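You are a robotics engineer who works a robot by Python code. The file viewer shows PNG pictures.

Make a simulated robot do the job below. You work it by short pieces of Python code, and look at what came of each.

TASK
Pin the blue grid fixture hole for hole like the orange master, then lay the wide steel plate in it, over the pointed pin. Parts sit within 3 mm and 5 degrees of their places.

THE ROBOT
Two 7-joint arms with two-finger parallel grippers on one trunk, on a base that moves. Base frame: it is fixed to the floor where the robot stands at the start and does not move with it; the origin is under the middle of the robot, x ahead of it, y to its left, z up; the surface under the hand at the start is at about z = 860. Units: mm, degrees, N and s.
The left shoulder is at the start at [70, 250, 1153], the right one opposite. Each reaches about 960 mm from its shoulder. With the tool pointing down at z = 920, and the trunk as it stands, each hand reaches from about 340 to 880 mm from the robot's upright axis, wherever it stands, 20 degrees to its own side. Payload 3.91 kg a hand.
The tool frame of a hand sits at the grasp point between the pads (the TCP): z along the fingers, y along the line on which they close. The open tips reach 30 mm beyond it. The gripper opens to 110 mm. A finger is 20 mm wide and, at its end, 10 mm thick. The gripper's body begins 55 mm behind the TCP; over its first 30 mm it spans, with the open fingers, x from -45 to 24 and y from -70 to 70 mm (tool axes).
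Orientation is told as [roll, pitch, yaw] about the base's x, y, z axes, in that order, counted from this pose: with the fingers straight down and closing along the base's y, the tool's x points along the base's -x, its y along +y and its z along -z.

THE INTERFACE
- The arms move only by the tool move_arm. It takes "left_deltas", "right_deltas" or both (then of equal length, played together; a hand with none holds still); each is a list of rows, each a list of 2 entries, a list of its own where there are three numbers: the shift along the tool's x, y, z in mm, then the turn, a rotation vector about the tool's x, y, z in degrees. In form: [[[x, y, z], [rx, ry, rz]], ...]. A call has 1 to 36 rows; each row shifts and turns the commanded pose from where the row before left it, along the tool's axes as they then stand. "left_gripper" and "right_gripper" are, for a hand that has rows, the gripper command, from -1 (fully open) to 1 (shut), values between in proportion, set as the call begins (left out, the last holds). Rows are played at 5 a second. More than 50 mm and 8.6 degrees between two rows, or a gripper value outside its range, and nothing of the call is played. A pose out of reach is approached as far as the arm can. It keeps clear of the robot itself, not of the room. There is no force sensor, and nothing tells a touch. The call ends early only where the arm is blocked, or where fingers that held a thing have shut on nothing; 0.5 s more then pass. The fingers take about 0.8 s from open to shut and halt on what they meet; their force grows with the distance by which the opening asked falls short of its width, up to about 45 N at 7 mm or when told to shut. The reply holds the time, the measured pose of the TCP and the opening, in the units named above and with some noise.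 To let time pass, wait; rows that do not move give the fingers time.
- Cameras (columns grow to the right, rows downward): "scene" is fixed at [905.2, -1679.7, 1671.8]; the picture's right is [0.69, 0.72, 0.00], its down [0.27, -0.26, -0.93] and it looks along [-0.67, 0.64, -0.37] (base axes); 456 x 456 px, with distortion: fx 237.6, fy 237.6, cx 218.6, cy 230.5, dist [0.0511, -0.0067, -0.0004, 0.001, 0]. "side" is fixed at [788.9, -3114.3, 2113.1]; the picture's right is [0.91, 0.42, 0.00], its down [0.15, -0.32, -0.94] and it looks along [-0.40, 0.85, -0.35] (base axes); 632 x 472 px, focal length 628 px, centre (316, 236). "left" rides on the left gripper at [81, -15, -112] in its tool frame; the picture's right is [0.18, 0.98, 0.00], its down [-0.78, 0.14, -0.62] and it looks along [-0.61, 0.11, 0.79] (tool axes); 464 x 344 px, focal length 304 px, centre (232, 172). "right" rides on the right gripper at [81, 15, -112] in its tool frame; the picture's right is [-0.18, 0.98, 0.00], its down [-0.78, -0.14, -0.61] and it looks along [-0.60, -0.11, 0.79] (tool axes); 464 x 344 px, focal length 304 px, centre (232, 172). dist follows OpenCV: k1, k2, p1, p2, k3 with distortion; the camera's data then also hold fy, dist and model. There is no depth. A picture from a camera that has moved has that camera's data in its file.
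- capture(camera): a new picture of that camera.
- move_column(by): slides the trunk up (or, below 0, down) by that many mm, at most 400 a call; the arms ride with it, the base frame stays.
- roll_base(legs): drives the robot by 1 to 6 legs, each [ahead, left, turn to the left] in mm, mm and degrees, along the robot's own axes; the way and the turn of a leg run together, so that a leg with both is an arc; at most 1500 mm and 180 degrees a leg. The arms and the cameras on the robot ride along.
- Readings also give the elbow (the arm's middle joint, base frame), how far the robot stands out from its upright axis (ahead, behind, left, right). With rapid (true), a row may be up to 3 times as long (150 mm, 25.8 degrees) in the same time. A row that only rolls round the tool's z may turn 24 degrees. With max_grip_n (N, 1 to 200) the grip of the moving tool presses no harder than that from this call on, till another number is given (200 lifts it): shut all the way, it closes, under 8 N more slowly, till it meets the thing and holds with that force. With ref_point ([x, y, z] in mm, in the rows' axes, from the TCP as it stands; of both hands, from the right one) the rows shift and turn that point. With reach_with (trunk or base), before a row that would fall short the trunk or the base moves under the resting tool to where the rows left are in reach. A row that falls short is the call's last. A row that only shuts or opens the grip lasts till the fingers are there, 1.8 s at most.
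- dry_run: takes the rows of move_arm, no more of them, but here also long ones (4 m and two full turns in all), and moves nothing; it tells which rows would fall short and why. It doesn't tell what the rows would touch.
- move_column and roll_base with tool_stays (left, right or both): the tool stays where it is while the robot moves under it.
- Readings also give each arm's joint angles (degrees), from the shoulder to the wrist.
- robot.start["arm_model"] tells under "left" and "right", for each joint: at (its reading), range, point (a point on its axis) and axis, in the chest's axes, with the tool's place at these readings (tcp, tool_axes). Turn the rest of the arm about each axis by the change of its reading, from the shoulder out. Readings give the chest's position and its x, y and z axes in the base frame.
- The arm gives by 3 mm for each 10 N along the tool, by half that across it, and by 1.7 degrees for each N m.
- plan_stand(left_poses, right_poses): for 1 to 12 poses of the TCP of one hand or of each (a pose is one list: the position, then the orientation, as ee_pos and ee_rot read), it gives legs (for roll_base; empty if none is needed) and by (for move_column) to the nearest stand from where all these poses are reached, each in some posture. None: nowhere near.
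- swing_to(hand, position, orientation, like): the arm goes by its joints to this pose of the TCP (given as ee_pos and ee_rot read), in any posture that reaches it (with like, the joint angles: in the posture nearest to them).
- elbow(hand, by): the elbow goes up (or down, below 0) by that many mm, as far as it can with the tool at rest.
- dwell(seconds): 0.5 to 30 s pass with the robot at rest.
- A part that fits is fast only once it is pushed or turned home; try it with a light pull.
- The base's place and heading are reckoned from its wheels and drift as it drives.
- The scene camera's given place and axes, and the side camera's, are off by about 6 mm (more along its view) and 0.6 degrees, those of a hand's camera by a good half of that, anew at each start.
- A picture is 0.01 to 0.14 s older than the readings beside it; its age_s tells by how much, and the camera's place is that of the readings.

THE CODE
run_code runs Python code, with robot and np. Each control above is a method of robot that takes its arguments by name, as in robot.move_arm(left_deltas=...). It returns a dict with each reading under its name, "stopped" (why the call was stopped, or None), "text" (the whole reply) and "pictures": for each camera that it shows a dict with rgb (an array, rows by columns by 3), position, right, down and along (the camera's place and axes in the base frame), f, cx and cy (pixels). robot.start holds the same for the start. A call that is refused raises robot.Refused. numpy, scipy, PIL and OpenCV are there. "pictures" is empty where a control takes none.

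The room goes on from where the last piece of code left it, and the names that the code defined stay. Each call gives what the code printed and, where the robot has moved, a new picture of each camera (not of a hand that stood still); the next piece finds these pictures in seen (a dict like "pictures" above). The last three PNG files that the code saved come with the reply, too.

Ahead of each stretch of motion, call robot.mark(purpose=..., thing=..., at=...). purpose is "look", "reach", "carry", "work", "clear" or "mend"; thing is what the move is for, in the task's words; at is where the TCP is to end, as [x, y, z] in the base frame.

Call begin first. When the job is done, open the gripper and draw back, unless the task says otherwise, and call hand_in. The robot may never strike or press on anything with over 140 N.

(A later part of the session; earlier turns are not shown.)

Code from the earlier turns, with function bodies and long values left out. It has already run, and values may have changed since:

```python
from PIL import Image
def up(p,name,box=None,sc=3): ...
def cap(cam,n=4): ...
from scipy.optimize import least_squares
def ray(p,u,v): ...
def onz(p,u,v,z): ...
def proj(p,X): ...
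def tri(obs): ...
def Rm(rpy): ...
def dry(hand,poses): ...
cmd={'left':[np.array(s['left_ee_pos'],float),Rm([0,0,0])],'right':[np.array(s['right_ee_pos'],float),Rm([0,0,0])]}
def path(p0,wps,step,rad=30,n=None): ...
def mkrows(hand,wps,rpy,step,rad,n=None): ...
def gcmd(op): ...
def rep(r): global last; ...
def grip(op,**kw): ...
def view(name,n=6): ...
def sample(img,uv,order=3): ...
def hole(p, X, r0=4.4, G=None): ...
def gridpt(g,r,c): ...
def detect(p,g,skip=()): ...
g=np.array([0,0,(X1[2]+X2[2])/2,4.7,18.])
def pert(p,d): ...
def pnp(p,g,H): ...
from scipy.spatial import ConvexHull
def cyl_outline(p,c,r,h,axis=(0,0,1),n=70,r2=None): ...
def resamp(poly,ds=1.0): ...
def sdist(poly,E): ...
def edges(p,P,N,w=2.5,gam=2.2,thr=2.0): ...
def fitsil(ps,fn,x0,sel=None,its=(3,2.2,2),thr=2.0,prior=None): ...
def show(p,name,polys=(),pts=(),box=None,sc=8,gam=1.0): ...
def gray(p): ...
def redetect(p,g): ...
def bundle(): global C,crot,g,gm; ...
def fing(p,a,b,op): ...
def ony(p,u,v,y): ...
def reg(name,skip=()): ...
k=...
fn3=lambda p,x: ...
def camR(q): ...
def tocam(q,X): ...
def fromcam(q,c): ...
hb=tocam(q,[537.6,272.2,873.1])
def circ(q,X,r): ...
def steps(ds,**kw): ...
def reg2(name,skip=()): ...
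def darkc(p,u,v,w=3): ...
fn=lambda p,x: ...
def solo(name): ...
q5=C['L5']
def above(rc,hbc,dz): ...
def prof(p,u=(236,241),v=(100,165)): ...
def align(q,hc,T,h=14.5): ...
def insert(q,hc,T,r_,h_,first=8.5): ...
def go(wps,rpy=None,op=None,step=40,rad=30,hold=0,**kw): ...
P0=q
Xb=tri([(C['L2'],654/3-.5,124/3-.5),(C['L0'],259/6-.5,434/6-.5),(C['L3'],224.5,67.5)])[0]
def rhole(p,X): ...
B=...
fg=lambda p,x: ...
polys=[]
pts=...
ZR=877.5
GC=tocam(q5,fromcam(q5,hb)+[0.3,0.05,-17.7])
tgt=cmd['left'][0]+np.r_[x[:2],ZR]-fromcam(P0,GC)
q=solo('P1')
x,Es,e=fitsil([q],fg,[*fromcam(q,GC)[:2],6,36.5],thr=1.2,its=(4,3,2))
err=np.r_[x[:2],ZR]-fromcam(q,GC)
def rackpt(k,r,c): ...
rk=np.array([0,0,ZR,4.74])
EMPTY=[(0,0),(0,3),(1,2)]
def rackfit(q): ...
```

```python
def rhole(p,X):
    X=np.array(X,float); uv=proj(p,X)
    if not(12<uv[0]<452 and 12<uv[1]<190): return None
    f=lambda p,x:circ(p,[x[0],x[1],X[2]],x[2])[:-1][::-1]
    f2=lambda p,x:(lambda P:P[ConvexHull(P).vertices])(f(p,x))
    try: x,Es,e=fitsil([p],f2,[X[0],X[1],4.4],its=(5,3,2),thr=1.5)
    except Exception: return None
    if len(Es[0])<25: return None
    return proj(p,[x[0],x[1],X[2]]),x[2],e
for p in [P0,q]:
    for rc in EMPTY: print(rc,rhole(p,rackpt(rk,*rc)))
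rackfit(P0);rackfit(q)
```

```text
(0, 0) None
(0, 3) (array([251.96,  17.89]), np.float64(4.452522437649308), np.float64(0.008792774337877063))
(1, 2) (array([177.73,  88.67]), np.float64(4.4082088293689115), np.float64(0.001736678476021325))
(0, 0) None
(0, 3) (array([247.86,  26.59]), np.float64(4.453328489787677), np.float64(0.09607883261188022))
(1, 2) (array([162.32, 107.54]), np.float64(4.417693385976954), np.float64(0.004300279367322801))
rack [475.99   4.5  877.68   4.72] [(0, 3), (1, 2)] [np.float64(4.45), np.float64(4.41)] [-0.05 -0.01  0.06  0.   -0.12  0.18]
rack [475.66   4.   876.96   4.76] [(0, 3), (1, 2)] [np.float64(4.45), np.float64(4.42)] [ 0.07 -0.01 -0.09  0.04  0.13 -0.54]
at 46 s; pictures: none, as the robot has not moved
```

```python
r=grip(0,max_grip_n=30);assert 9<r['left_opening']<13
q=solo('P2');k=rackfit(q);B=rackpt(k,1,3);print(B-fromcam(q,GC));gc=tocam(q,B)
a=show(q,None,[cyl_outline(q,B,6,36.5)],box=(200,70,280,170),gam=.7,sc=8)
EMPTY.append((1,3))
T=gridpt(g,4,1);CO=np.array([-80.1,-15.8,113.0]);tgt=above((4,1),gc,18)
robot.mark(purpose='carry',thing='first grey stop pin',at=(tgt-[0,0,18]).tolist())
c=cmd['left'][0]
r=go([(c[0],c[1],998),(tgt[0],tgt[1],998),tgt],step=30,rad=18,hold=2)
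q=solo('P3');B=fromcam(q,gc);print(B-T)
b=show(q,None,[cyl_outline(q,B,6,36.5),circ(q,B-[0,0,14],4),circ(q,T,4.5)],box=(200,70,280,170),gam=.7,sc=8)
Image.fromarray(np.hstack([a,b])).save('a.png')
```

```text
t 48.0 cmd [513.25 134.87 926.77] meas [512.8, 135.8, 927.5] [0.1, 0.2, 0.0] open 10.4 stop None 
  j [74.5, 38.1, -76.6, 113.7, 80.3, -98.3, 73.5] chest [4.2, -0.6, 1152.9] base [-1.6, -0.5, -0.2]
P2 holes 0 cam-cmd [-81.05 -13.47 113.43] d [0. 0. 0. 0. 0. 0.]
rack [475.81   4.27 876.82   4.7 ] [(0, 3), (1, 2)] [np.float64(4.45), np.float64(4.41)] [ 0.01 -0.11 -0.01  0.15 -0.28 -0.68]
[ 1.35  0.53 -1.02]
t 51.5 cmd [490.07 304.03 963.1 ] meas [488.5, 304.6, 963.8] [0.0, 0.3, 0.0] open 10.4 stop None 
  j [79.7, 63.4, -76.6, 120.2, 88.2, -96.0, 56.2] chest [3.6, -0.6, 1149.0] base [-1.6, -0.5, -0.2]
P3 holes 17 cam-cmd [-82.3  -14.15 113.67] d [-0.03 -1.72 -0.33 -0.02 -0.08  0.01]
[-2.16  1.61 18.67]
at 52 s; pictures: scene, left, side, a.png
```

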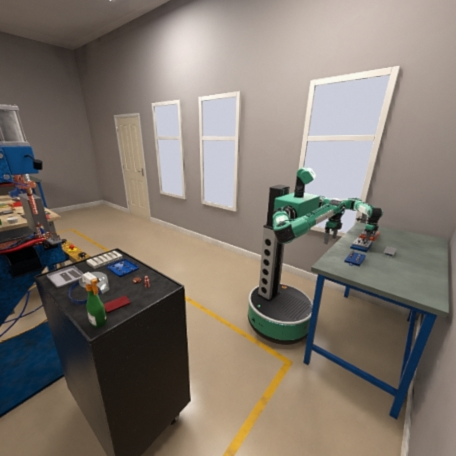

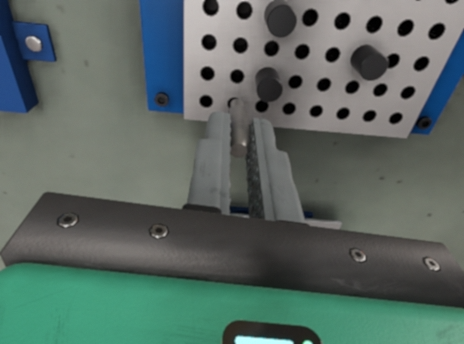

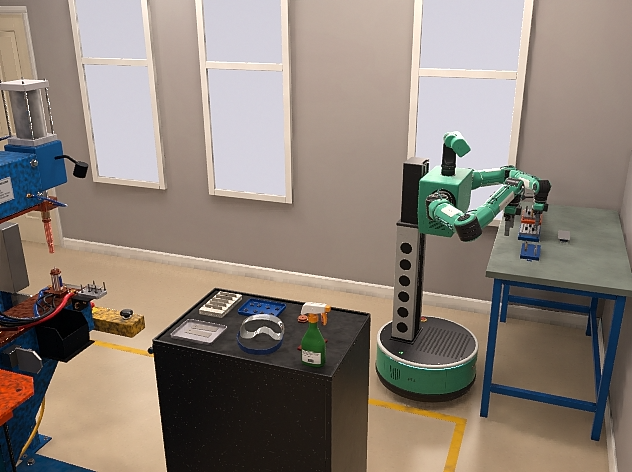

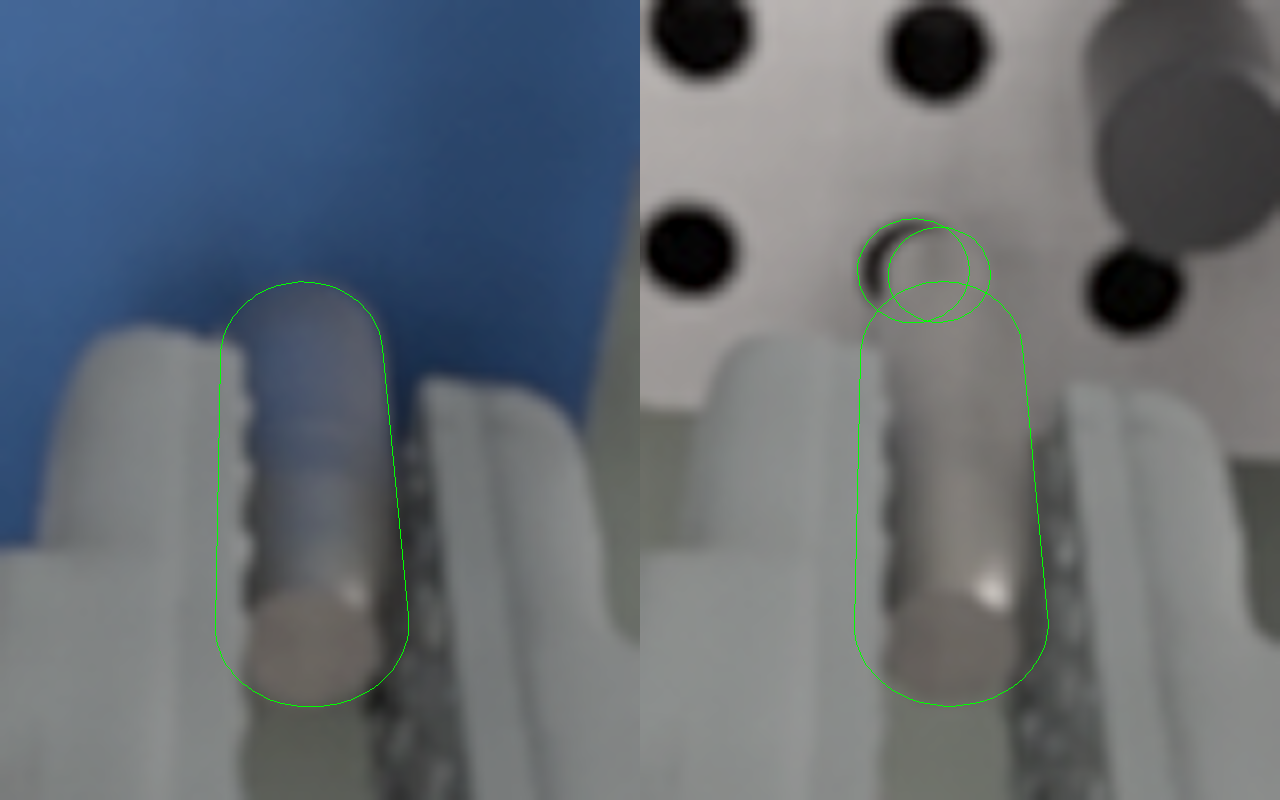

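```python
gc=tocam(q,fromcam(q,gc)+[0,-.25,0])
robot.mark(purpose='work',thing='first grey stop pin',at=(cmd['left'][0]+T-B).tolist())
q=align(q,gc,T,15.5);B=fromcam(q,gc)
Image.fromarray(np.hstack([show(q,None,box=(215,85,260,130),gam=.8,sc=14),show(q,None,[cyl_outline(q,B,6,36.5),circ(q,B-[0,0,14],4),circ(q,T,4.5)],box=(215,85,260,130),gam=.8,sc=14)])).save('a.png')
```

```text
t 52.4 cmd [492.22 302.67 959.93] meas [490.3, 302.9, 960.8] [0.0, 0.3, 0.0] open 10.4 stop None 
  j [79.4, 63.0, -76.7, 119.9, 87.8, -95.8, 56.2] chest [3.5, -0.5, 1149.0] base [-1.6, -0.5, -0.2]
t holes 15 cam-cmd [-82.33 -14.79 113.27] d [-0.61 -0.12 -0.6   0.06 -0.06  0.02]
off [-0.09 -0.57 15.1 ]
at 52 s; pictures: scene, left, side, a.png
```

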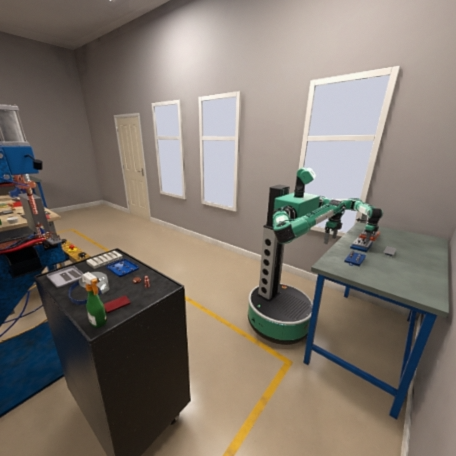

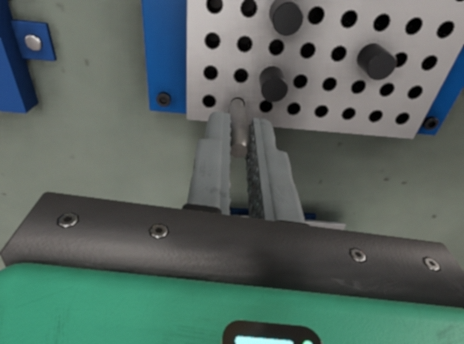

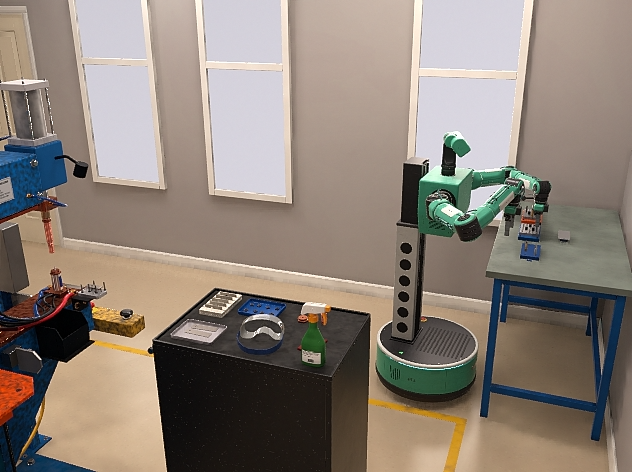

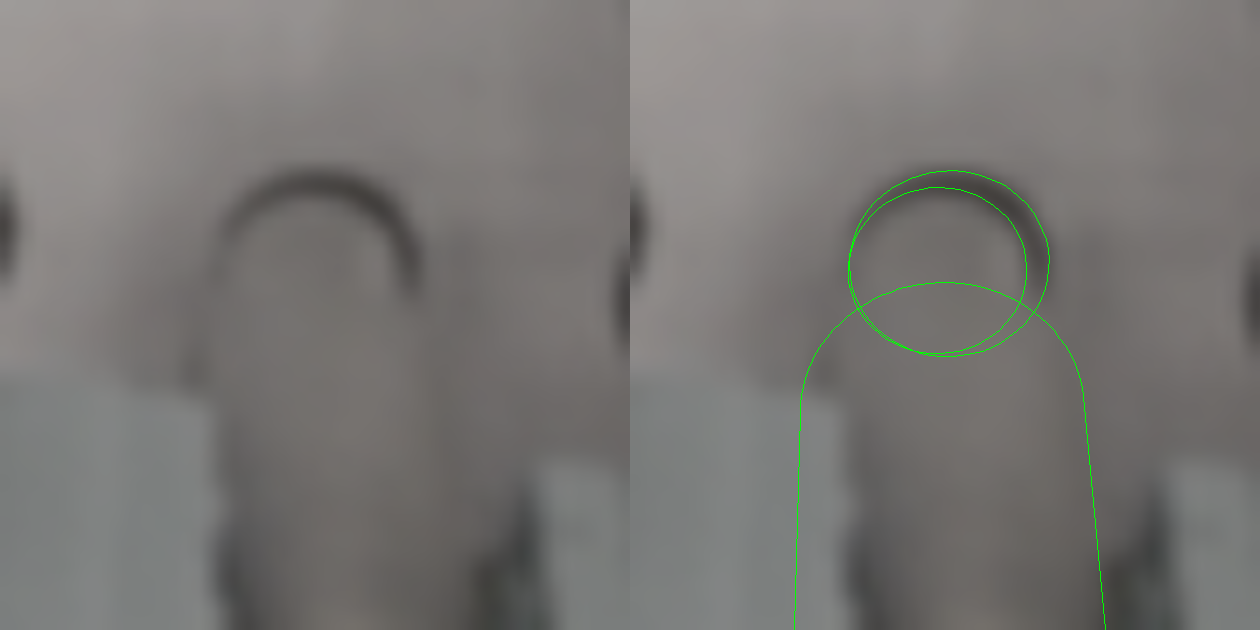

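```python
gc=tocam(q,fromcam(q,gc)+[.15,.15,0])
q=insert(q,gc,T,6,36.5)
```

```text
t 53.4 cmd [492.17 303.09 953.33] meas [490.4, 303.3, 952.9] [0.1, 0.4, 0.0] open 10.4 stop None 
  j [78.7, 62.9, -77.0, 119.7, 87.1, -95.3, 56.1] chest [3.4, -0.5, 1148.9] base [-1.6, -0.5, -0.2]
t holes 14 cam-cmd [-81.12 -14.95 113.29] d [-0.15  0.04  0.91 -0.01 -0.01 -0.  ]
off [ 0.72 -0.13  8.27] give 0.017105981058080033
t 54.2 cmd [492.17 303.09 943.28] meas [491.2, 301.9, 946.6] [0.1, 0.5, -0.1] open 10.4 stop None 
  j [77.8, 62.9, -77.4, 119.5, 86.3, -94.4, 55.8] chest [2.1, 0.5, 1148.8] base [-1.6, -0.5, -0.2]
t holes 14 cam-cmd [-81.2  -15.04 114.81] d [ 0.57 -0.55 -0.41  0.01 -0.06  0.08]
seat [ 0.74 -0.15 -0.21] give 1.5429729469882432 [  3.25 -34.52 179.37]
at 54 s; pictures: scene, left, side, a.png
```

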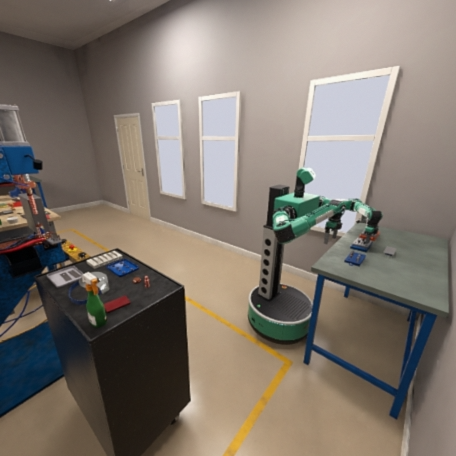

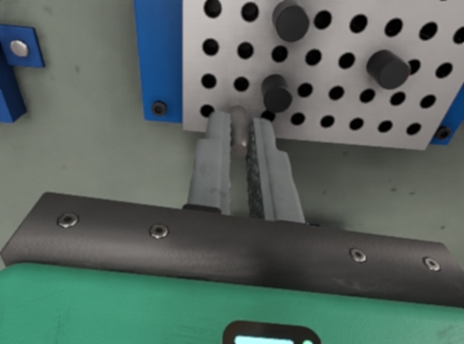

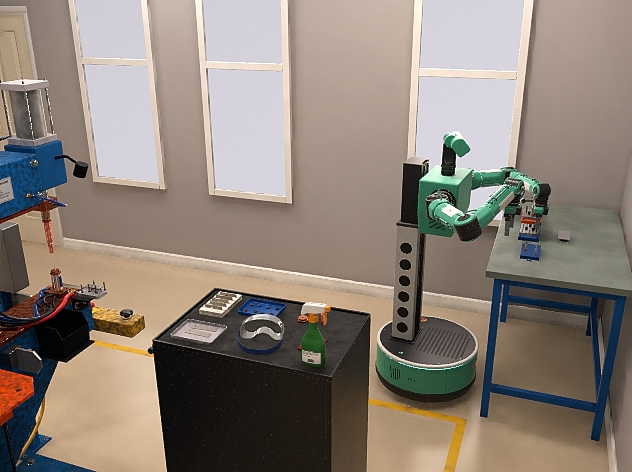

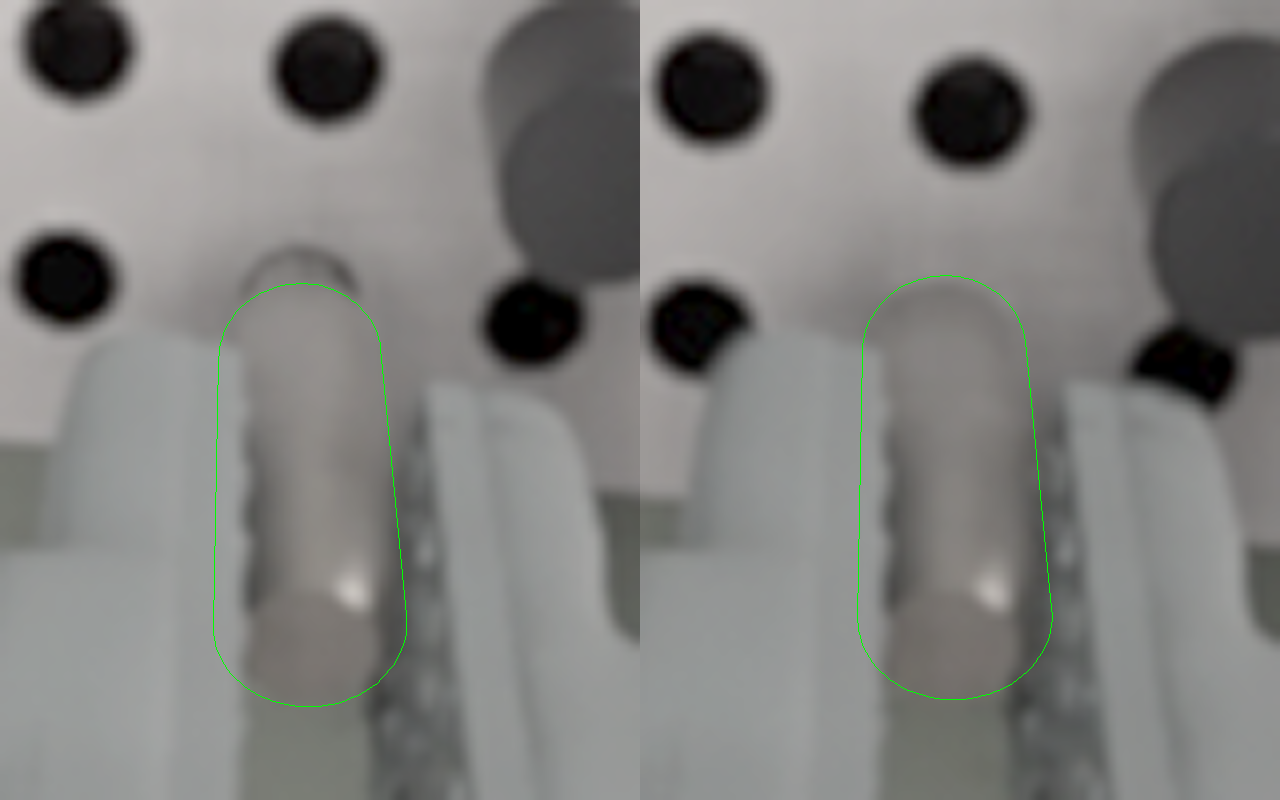

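```python
rk=np.array([475.8,4.0,877.0,4.73]);ZR=877.
RO=np.array([513.8,135.1,926.8])-rackpt(rk,1,3)
GC=tocam(q,fromcam(q,gc)+[-.5,0,0])
def fetch(prev,name,rc,dz=0,zc=985):
    c=cmd['left'][0].copy()
    robot.mark(purpose='clear',thing=prev,at=[c[0],c[1],zc])
    steps([(0,0,1.5)],left_gripper=gcmd(28))
    t=rackpt(rk,*rc)+RO+[0,0,dz]
    robot.mark(purpose='reach',thing=name,at=t.tolist())
    go([(c[0],c[1],zc),(t[0],t[1],zc),t],step=26,rad=16,hold=1)
    q=solo('t');k=rackfit(q);B=rackpt(k,*rc);print('err',B-fromcam(q,GC))
    show(q,'a.png',[cyl_outline(q,B,6,36.5)],box=(170,70,320,180),gam=.7,sc=6);return q,B
q,B=fetch('first grey stop pin','second grey stop pin',(0,2))
```

```text
t 55.0 cmd [492.17 303.09 944.78] meas [493.3, 302.2, 945.9] [0.1, 0.0, -0.1] open 27.9 stop None 
  j [77.8, 62.9, -77.4, 119.6, 85.8, -94.2, 55.9] chest [3.2, -0.7, 1148.9] base [-1.5, -0.5, -0.2]
t 58.8 cmd [469.59  87.29 926.8 ] meas [472.3, 87.6, 928.8] [0.2, 0.0, -0.1] open 27.9 stop None 
  j [78.0, 33.3, -81.8, 118.2, 81.6, -96.1, 83.7] chest [4.7, 0.3, 1152.8] base [-1.6, -0.5, -0.2]
t holes 0 cam-cmd [-80.09 -13.89 112.7 ] d [0. 0. 0. 0. 0. 0.]
rack [474.44   2.89 876.55   4.62] [(0, 0), (0, 3), (1, 2)] [np.float64(4.4), np.float64(4.41), np.float64(4.41)] [-0.27  0.29  0.07  0.3   0.25 -0.68 -0.78 -0.45]
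err [-3.05 -1.02  0.16]
at 59 s; pictures: scene, left, side, a.png
```

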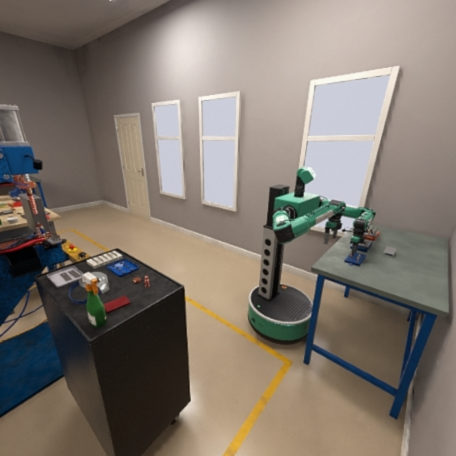

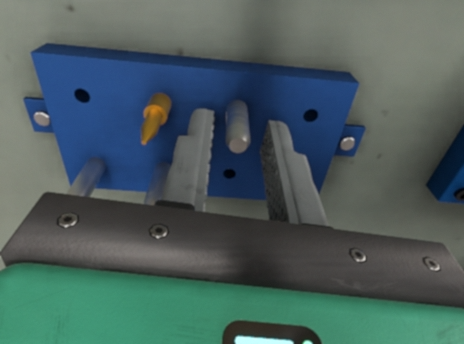

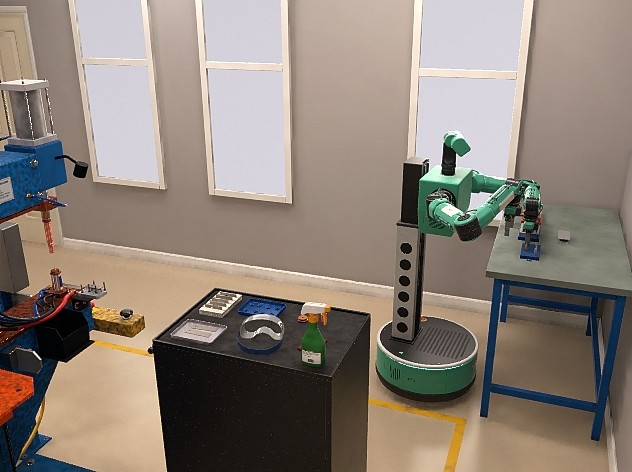

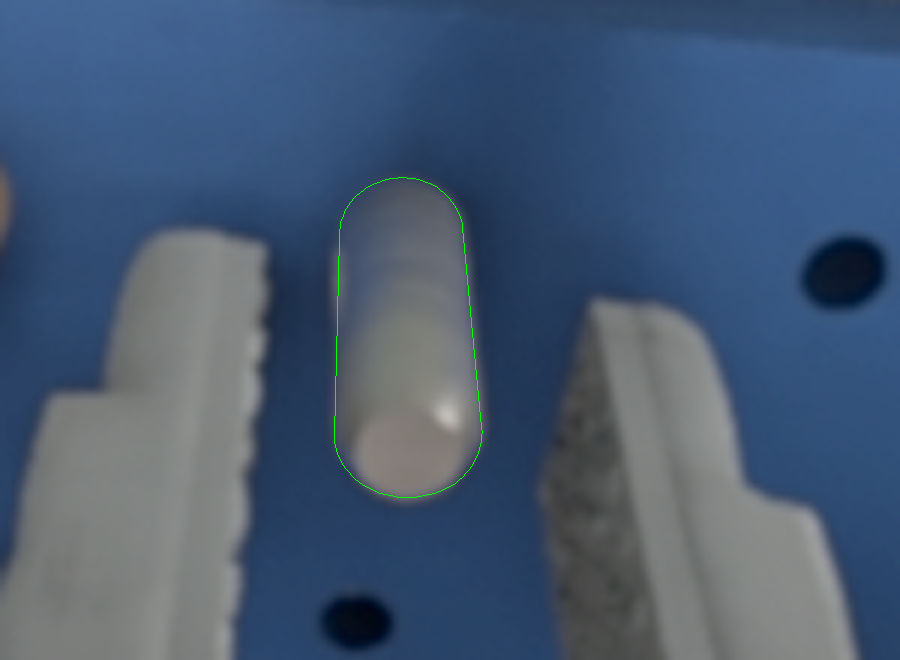

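```python
RB=q
YT=np.linalg.solve(camR(q5),Rm([-0.1,0.2,0])[:,1])   # tool y in camera axes
YT=np.linalg.solve(camR(C['L2']),[0,1.,0])
def take(q,B,name,rc,to,ref,r_=6,h_=36.5,zc=1008):
    e=B-fromcam(q,ref)
    if abs(e[1])>.7 or abs(e[0])>2 or abs(e[2])>1.2: steps([e*.8])
    r=grip(0,max_grip_n=30);assert 6<r['left_opening']<15
    q=solo('t');k=rackfit(q);B=rackpt(k,*rc);print('in hand',B-fromcam(q,ref));hc=tocam(q,B)
    a=show(q,None,[cyl_outline(q,B,r_,h_)],box=(200,70,280,170),gam=.7,sc=8)
    hc=hc-YT*((hc-ref)@YT)
    EMPTY.append(rc)
    T=gridpt(g,*to);tgt=above(to,hc,17.5)
    robot.mark(purpose='carry',thing=name,at=(tgt-[0,0,17.5]).tolist())
    c=cmd['left'][0]
    go([(c[0],c[1],zc),(tgt[0],tgt[1],zc),tgt],step=30,rad=16,hold=2)
    q=solo('t');B=fromcam(q,hc);print('off',B-T)
    b=show(q,None,[cyl_outline(q,B,r_,h_),circ(q,B-[0,0,14],4),circ(q,T,4.5)],box=(200,70,280,170),gam=.7,sc=8)
    Image.fromarray(np.hstack([a,b])).save('a.png');return q,hc,T
q,gc,T=take(q,B,'second grey stop pin',(0,2),(4,6),GC)
```

```text
t 59.3 cmd [467.15  86.47 926.93] meas [469.3, 88.4, 927.3] [0.2, 0.0, -0.1] open 27.9 stop None 
  j [78.0, 33.1, -81.8, 118.6, 81.6, -96.2, 84.2] chest [4.6, 0.2, 1152.9] base [-1.6, -0.5, -0.2]
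t 60.3 cmd [467.15  86.47 926.93] meas [469.6, 88.2, 927.1] [0.3, 0.1, -0.1] open 10.5 stop None 
  j [78.0, 33.0, -81.8, 118.4, 81.8, -96.3, 84.1] chest [4.7, 0.3, 1152.8] base [-1.6, -0.5, -0.2]
t holes 0 cam-cmd [-77.85 -14.97 113.17] d [0. 0. 0. 0. 0. 0.]
rack [476.61   2.53 876.81   4.78] [(0, 0), (0, 3)] [np.float64(4.41), np.float64(4.42)] [-0.01 -0.05  0.01  0.06  0.27 -0.19]
in hand [-0.33  0.17  0.07]
t 64.8 cmd [483.31 393.8  962.53] meas [484.3, 393.2, 964.1] [0.2, 0.1, -0.1] open 10.4 stop None 
  j [74.2, 73.7, -71.5, 117.5, 87.4, -95.1, 42.8] chest [2.8, -0.0, 1153.6] base [-1.6, -0.5, -0.2]
t holes 12 cam-cmd [-80.   -15.47 113.8 ] d [-0.49  0.43  0.34 -0.07  0.03  0.01]
off [ 0.29  0.67 18.44]
at 65 s; pictures: scene, left, side, a.png
```

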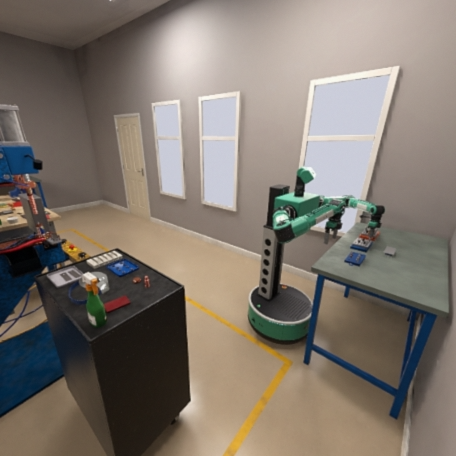

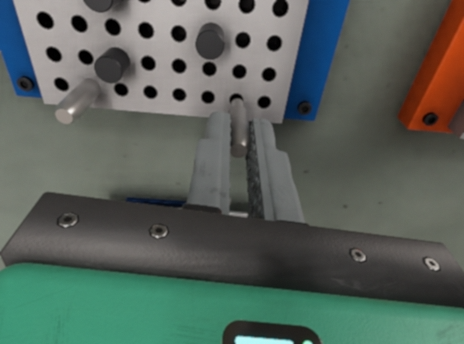

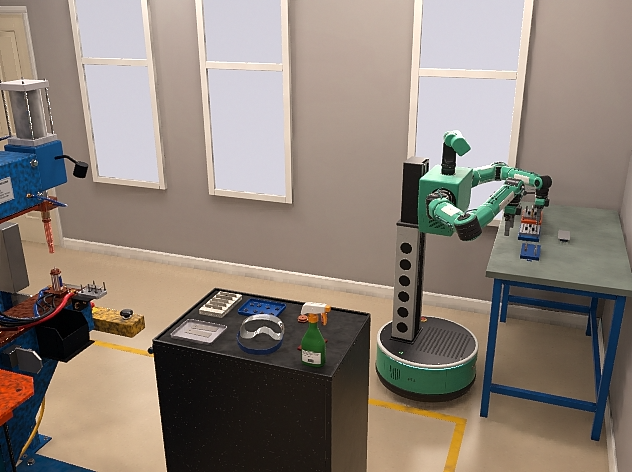

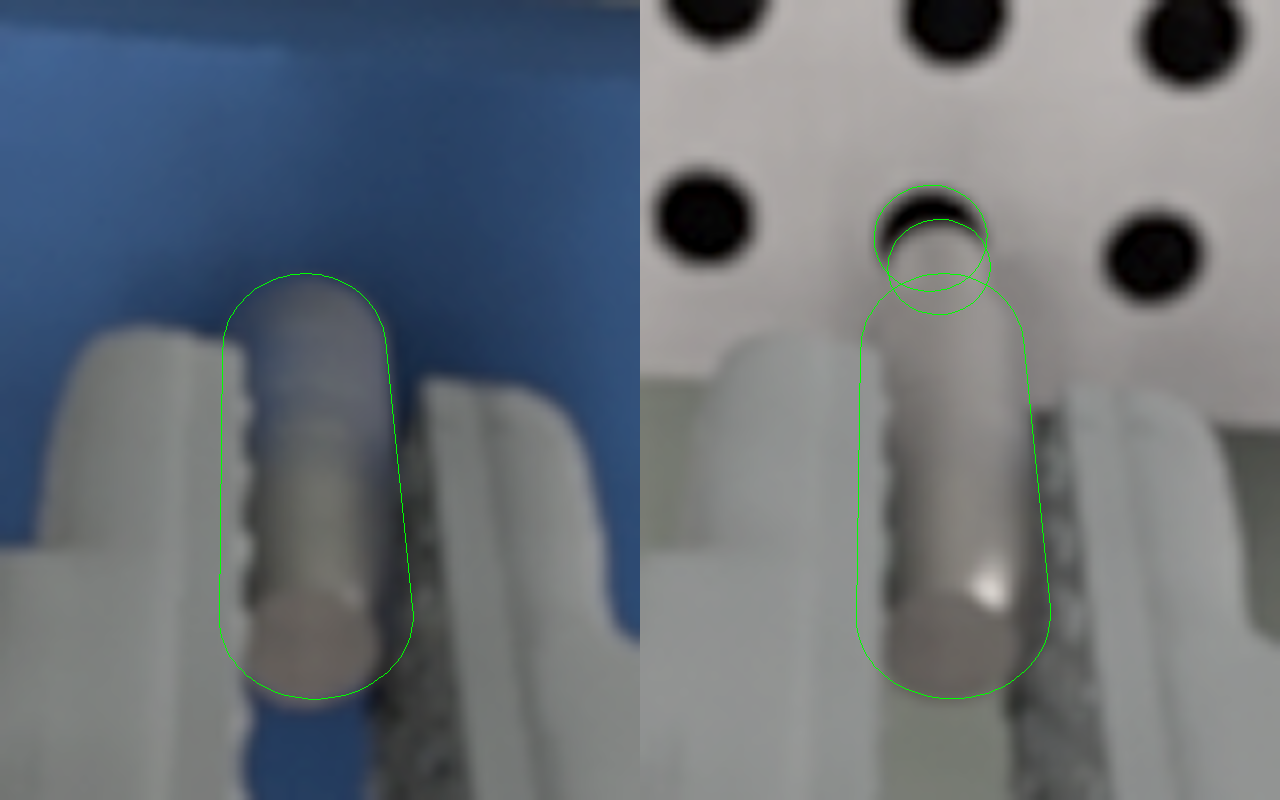

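```python
gc=tocam(q,fromcam(q,gc)+[.2,0,0])
robot.mark(purpose='work',thing='second grey stop pin',at=(cmd['left'][0]+T-fromcam(q,gc)).tolist())
q=align(q,gc,T,14.5)
q=insert(q,gc,T,6,36.5)
```

```text
t 65.5 cmd [482.82 393.13 958.59] meas [483.1, 394.1, 959.6] [0.2, 0.1, -0.1] open 10.4 stop None 
  j [76.1, 73.9, -74.3, 117.5, 87.5, -94.0, 42.9] chest [2.8, -0.0, 1153.2] base [-1.6, -0.5, -0.2]
t holes 12 cam-cmd [-79.56 -15.37 113.56] d [-0.14  0.16 -0.44 -0.05  0.05  0.1 ]
off [ 0.52 -0.05 14.27]
t 66.5 cmd [482.3  393.18 952.82] meas [483.1, 393.5, 954.2] [0.1, 0.3, -0.1] open 10.4 stop None 
  j [75.4, 74.1, -74.5, 117.5, 87.1, -93.1, 42.6] chest [2.8, -0.4, 1153.2] base [-1.6, -0.5, -0.2]
t holes 11 cam-cmd [-79.65 -14.5  113.4 ] d [ 0.75  0.08 -0.18 -0.05 -0.04  0.12]
off [0.01 0.22 8.3 ] give -0.16220543678900867
t 67.3 cmd [482.3  393.18 942.55] meas [483.6, 394.0, 946.6] [0.1, 0.0, 0.0] open 10.4 stop None 
  j [74.5, 74.2, -74.9, 117.7, 86.2, -92.0, 42.7] chest [2.7, -0.5, 1153.3] base [-1.6, -0.5, -0.2]
t holes 11 cam-cmd [-80.76 -14.94 114.82] d [ 0.14 -0.06 -1.22  0.01  0.05  0.01]
seat [-0.37  0.15 -0.12] give 1.2639161098351224 [  2.86 -34.2  179.64]
at 67 s; pictures: scene, left, side, a.png
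```

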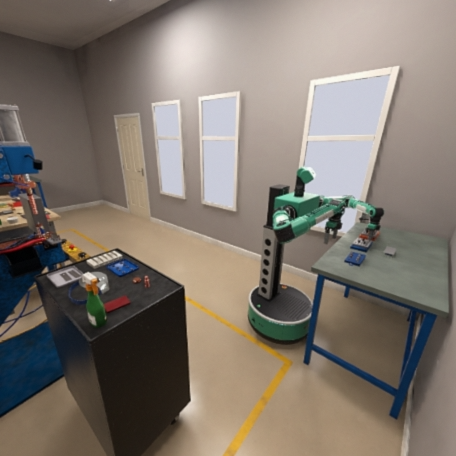

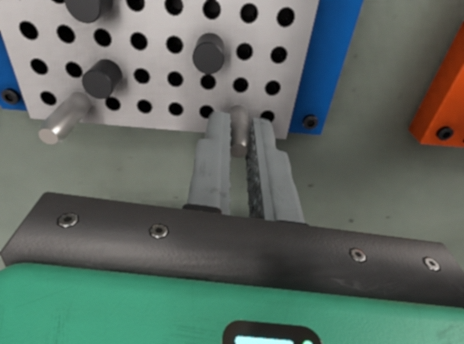

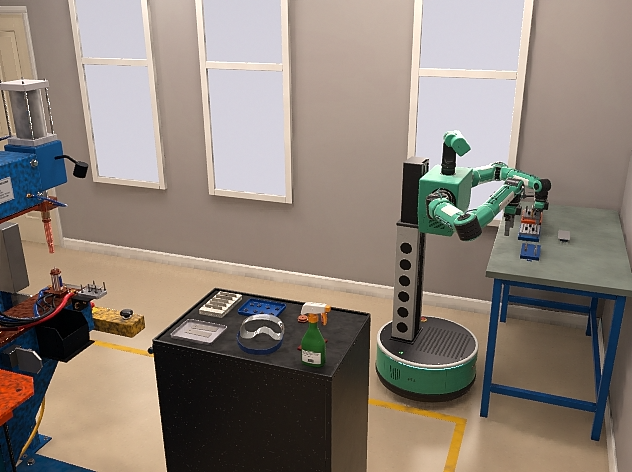

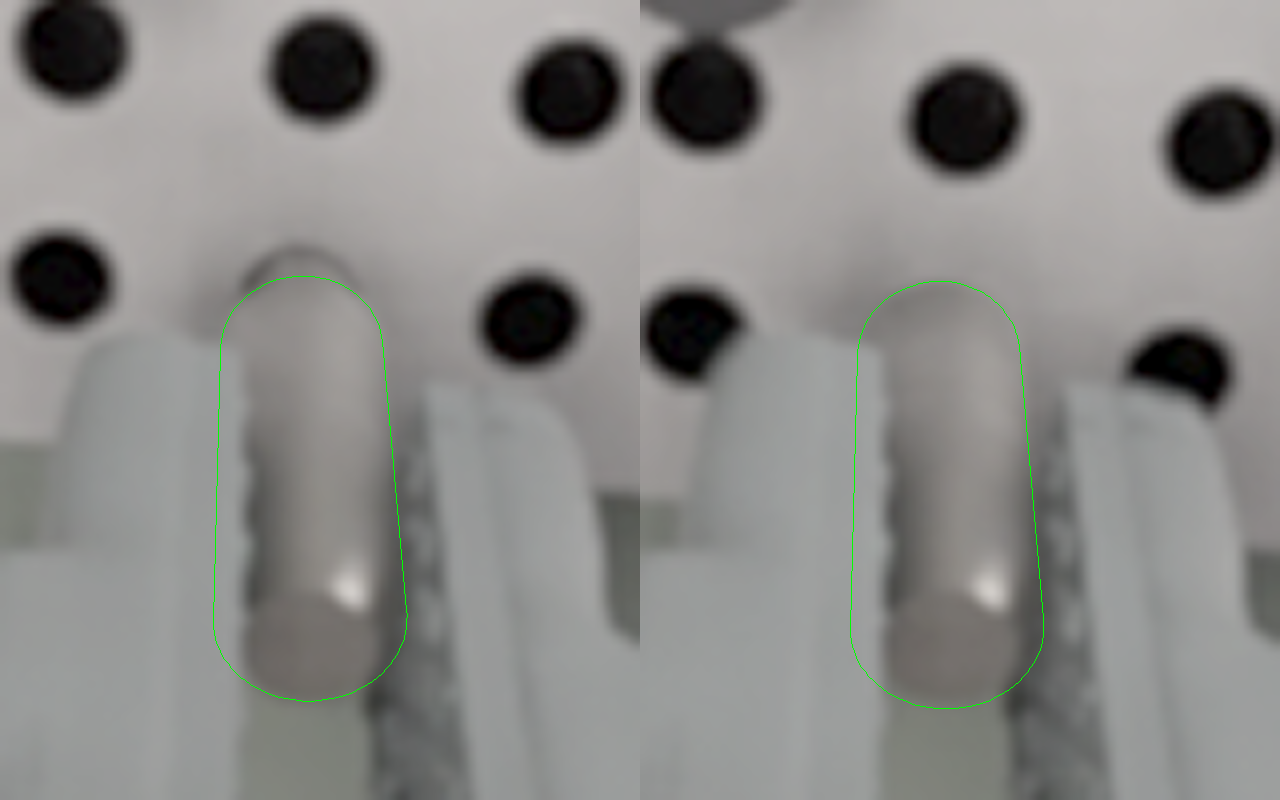

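```python
RO=RO+[-1.2,-.4,0]
q,B=fetch('second grey stop pin','third grey stop pin',(1,1))
kb=np.array([474.44,2.89,876.55,4.62]);Bb=rackpt(kb,0,1)
def brass(p,Bb,r1=6,h1=16,r2=4,h2=34,r3=1.2,h3=44): return [cyl_outline(p,Bb,r1,h1),circ(p,Bb+[0,0,h1],r1),cyl_outline(p,Bb+[0,0,h1],r2,h2-h1),cyl_outline(p,Bb+[0,0,h2],r2,h3-h2,r2=r3)]
Image.fromarray(np.hstack([show(RB,None,box=(130,85,180,155),sc=12,gam=.8),show(RB,None,brass(RB,Bb),box=(130,85,180,155),sc=12,gam=.8)])).save('b.png')
```

```text
t 68.0 cmd [482.3  393.18 944.05] meas [482.4, 394.1, 944.9] [0.0, 0.0, 0.0] open 28.5 stop None 
  j [74.4, 74.4, -74.9, 117.8, 86.1, -91.8, 42.7] chest [2.8, -0.0, 1153.1] base [-1.6, -0.5, -0.2]
t 72.8 cmd [519.86  47.   926.8 ] meas [520.0, 47.8, 928.4] [0.1, 0.0, 0.0] open 28.5 stop None 
  j [78.2, 25.9, -81.0, 107.2, 80.6, -96.7, 79.7] chest [3.0, -0.7, 1152.4] base [-1.6, -0.5, -0.2]
t holes 0 cam-cmd [-80.76 -13.3  112.7 ] d [0. 0. 0. 0. 0. 0.]
rack [476.48   4.61 875.94   4.7 ] [(0, 0), (0, 3), (1, 2), (1, 3), (0, 2)] [np.float64(4.42), np.float64(4.39), np.float64(4.4), np.float64(4.4), np.float64(4.42)] [-1.05  0.16 -0.09  0.86  1.23 -0.35 -0.89 -1.16  0.87  0.27 -0.25 -1.06]
err [ 0.38  0.31 -0.65]
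at 73 s; pictures: scene, left, side, a.png, b.png
```

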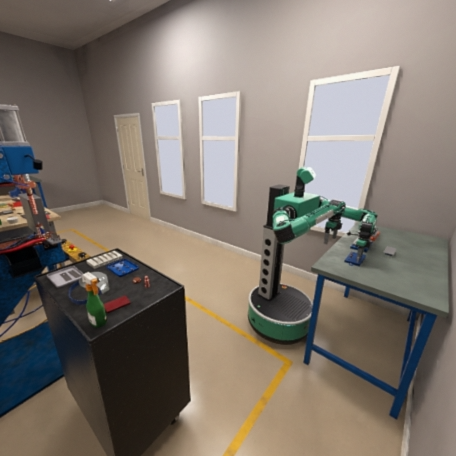

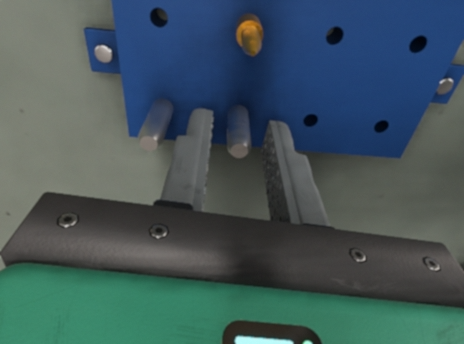

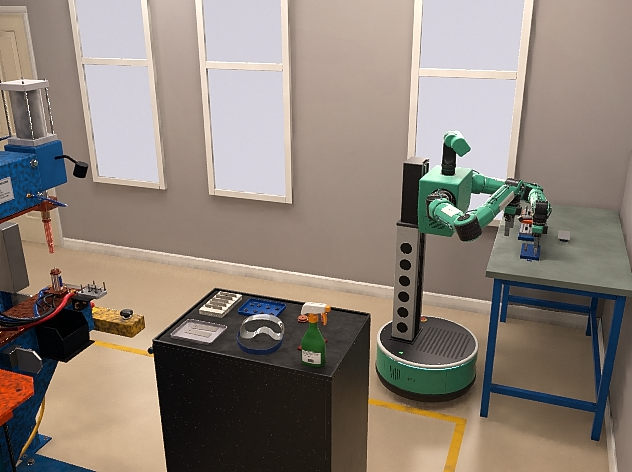

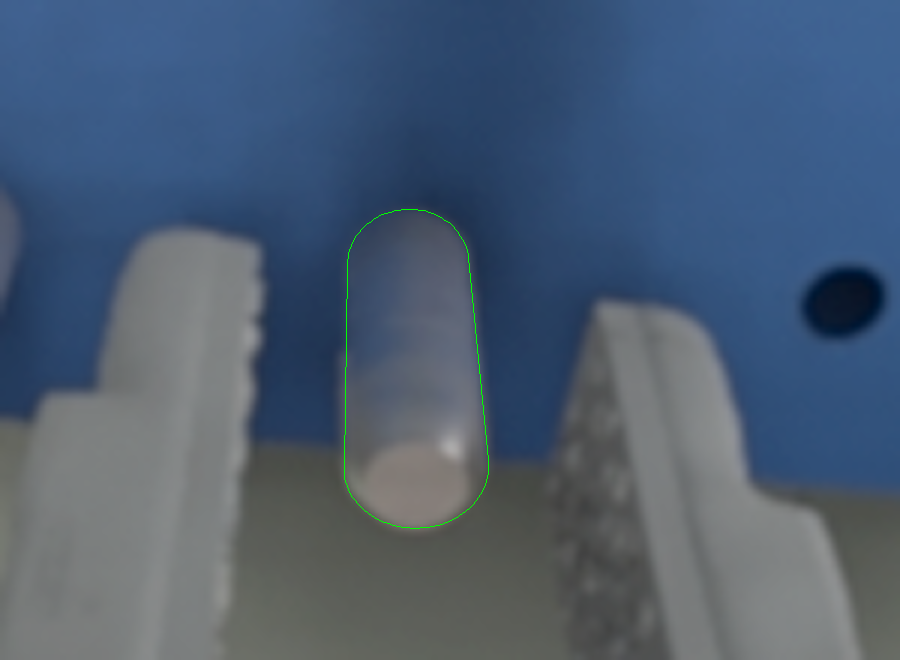

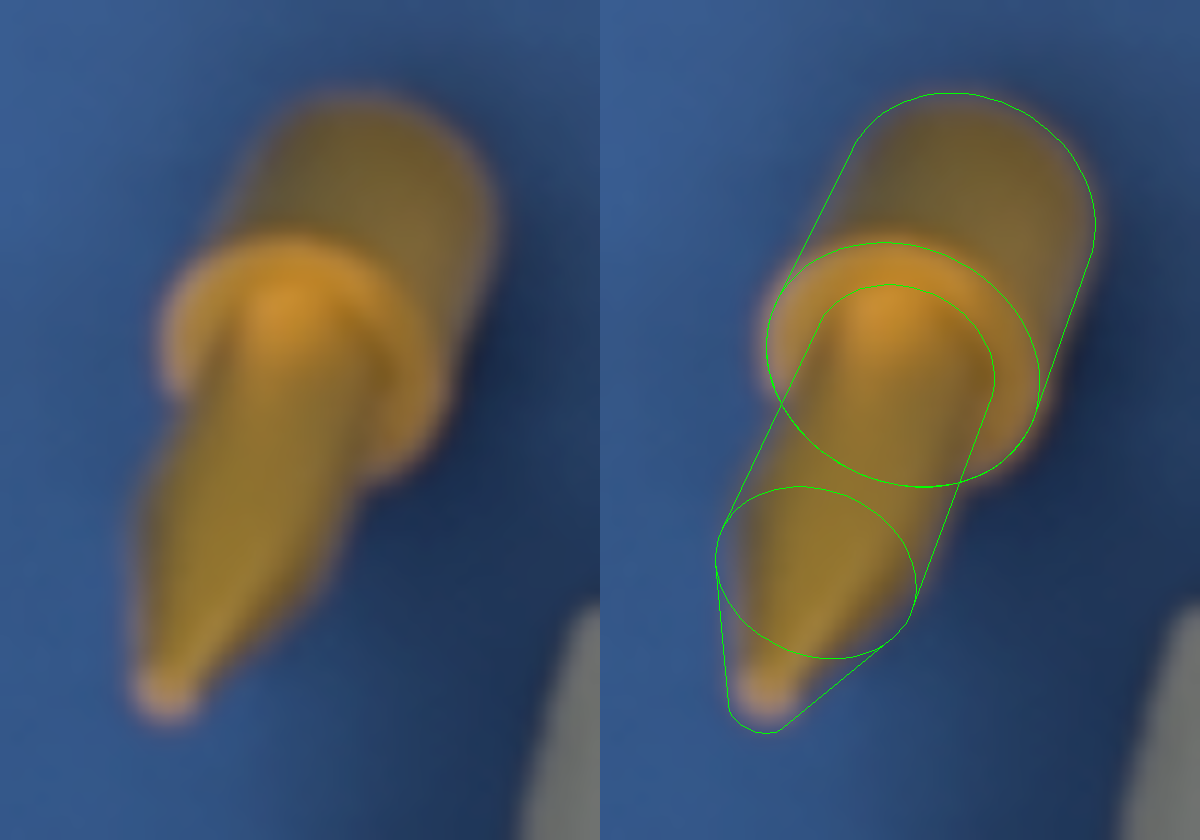

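```python
q,gc,T=take(q,B,'third grey stop pin',(1,1),(2,7),GC)
```

```text
t 74.3 cmd [519.86  47.   926.8 ] meas [519.5, 47.7, 928.4] [-0.1, -0.1, -0.1] open 10.6 stop None 
  j [78.1, 26.0, -80.9, 107.3, 80.6, -96.6, 79.7] chest [2.9, -0.5, 1152.4] base [-1.6, -0.5, -0.2]
t holes 0 cam-cmd [-81.66 -14.4  115.1 ] d [0. 0. 0. 0. 0. 0.]
rack [475.87   2.4  877.96   4.71] [(0, 0), (0, 3), (1, 2), (1, 3), (0, 2)] [np.float64(4.49), np.float64(4.45), np.float64(4.47), np.float64(4.45), np.float64(4.49)] [-0.31  0.07 -0.43  0.24  0.38 -0.29  0.   -0.13  0.42  0.   -0.2   0.96]
in hand [ 0.87  0.23 -0.82]
t 79.4 cmd [444.76 408.76 963.42] meas [444.2, 410.9, 963.5] [-0.1, 0.0, -0.1] open 10.6 stop None 
  j [76.0, 80.7, -75.1, 122.9, 88.6, -91.9, 41.8] chest [3.4, 0.4, 1157.5] base [-1.6, -0.5, -0.2]
t holes 20 cam-cmd [-80.67 -13.3  112.22] d [ 1.38  0.66 -0.16 -0.01 -0.05  0.05]
off [ 0.12  2.25 17.04]
at 79 s; pictures: scene, left, side, a.png
```

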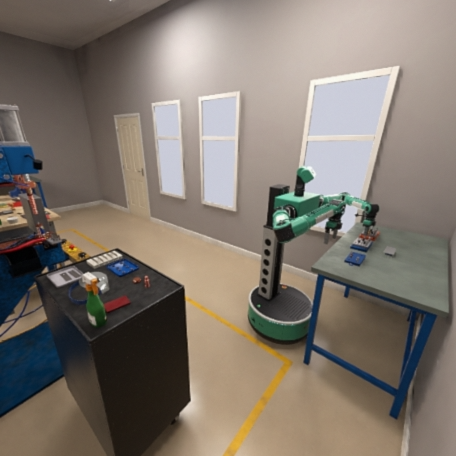

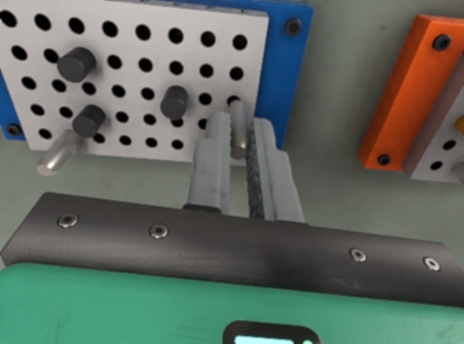

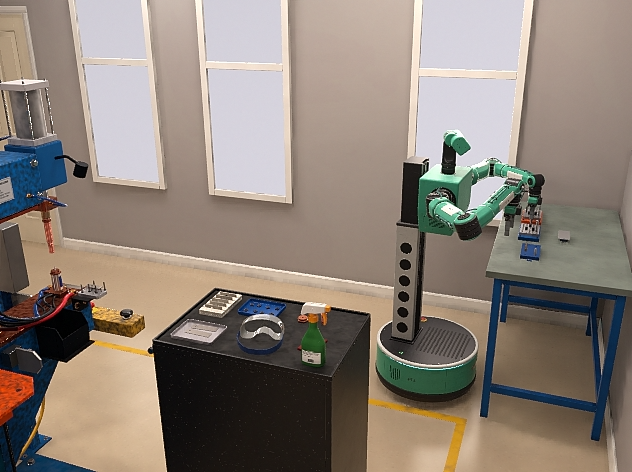

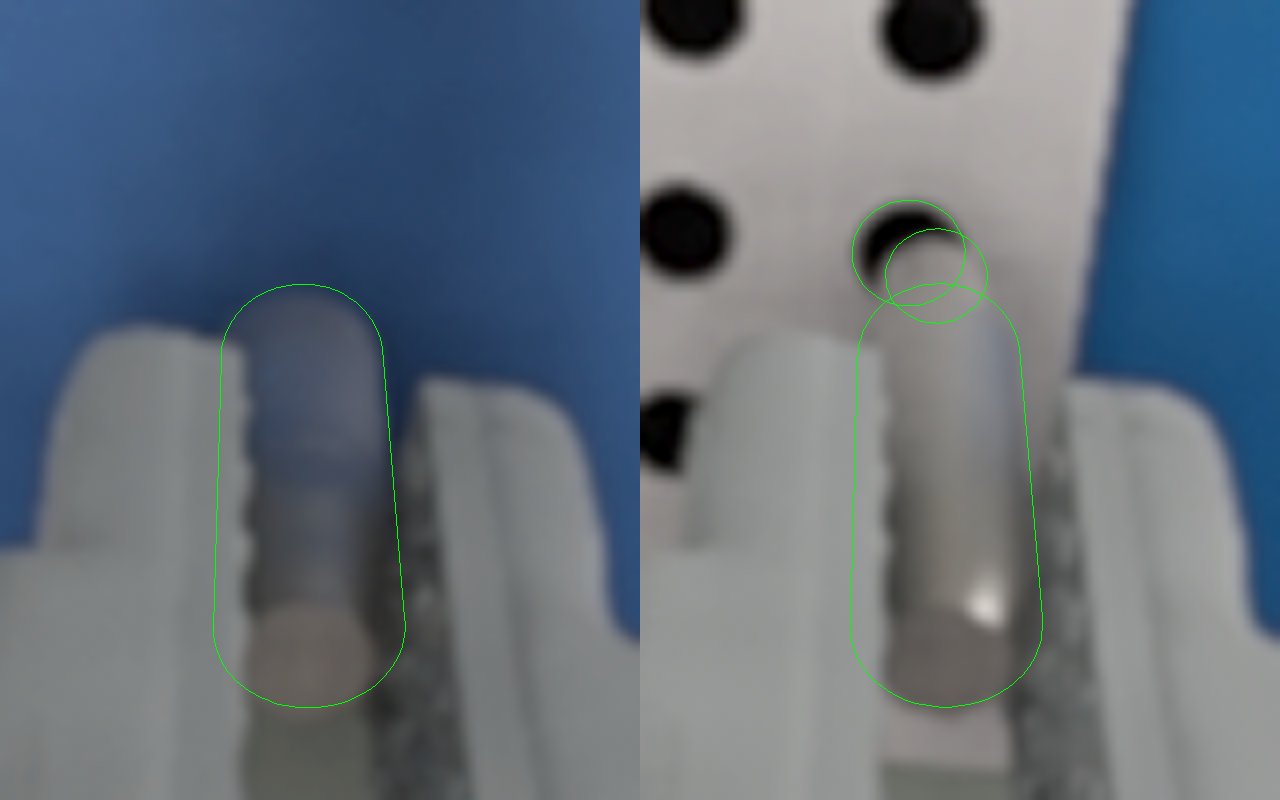

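```python
gc=tocam(q,fromcam(q,gc)+[.2,0,0])
robot.mark(purpose='work',thing='third grey stop pin',at=(cmd['left'][0]+T-fromcam(q,gc)).tolist())
q=align(q,gc,T,15)
q=insert(q,gc,T,6,36.5)
```

```text
t 79.9 cmd [444.44 406.51 961.38] meas [445.1, 408.7, 963.0] [-0.1, 0.0, -0.1] open 10.6 stop None 
  j [75.9, 80.3, -75.2, 123.0, 88.4, -91.9, 42.2] chest [3.5, 0.4, 1157.5] base [-1.6, -0.5, -0.2]
t holes 20 cam-cmd [-79.92 -13.91 113.4 ] d [ 0.62 -0.8  -0.82 -0.06 -0.02  0.1 ]
off [ 0.64 -0.66 16.1 ]
t 80.8 cmd [443.8  407.17 953.79] meas [443.2, 407.3, 953.1] [0.0, -0.1, -0.1] open 10.6 stop None 
  j [74.9, 80.6, -75.6, 123.3, 87.4, -90.7, 42.2] chest [3.6, 0.7, 1157.5] base [-1.6, -0.5, -0.2]
t holes 18 cam-cmd [-80.67 -13.96 113.12] d [ 1.23 -0.29  1.51 -0.07  0.12  0.08]
off [-0.61 -0.05  8.3 ] give -0.277549434689945
t 81.6 cmd [443.8  407.17 943.41] meas [443.0, 408.0, 946.1] [0.1, -0.1, -0.2] open 10.6 stop None 
  j [74.1, 80.4, -76.0, 123.0, 86.6, -89.8, 42.1] chest [1.3, -1.0, 1157.1] base [-1.6, -0.5, -0.2]
t holes 17 cam-cmd [-80.58 -14.3  114.89] d [-0.68 -0.93 -0.6  -0.01  0.06 -0.  ]
seat [-0.46 -0.07 -0.25] give 1.4962599545759758 [  2.84 -33.63 181.04]
at 82 s; pictures: scene, left, side, a.png
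```

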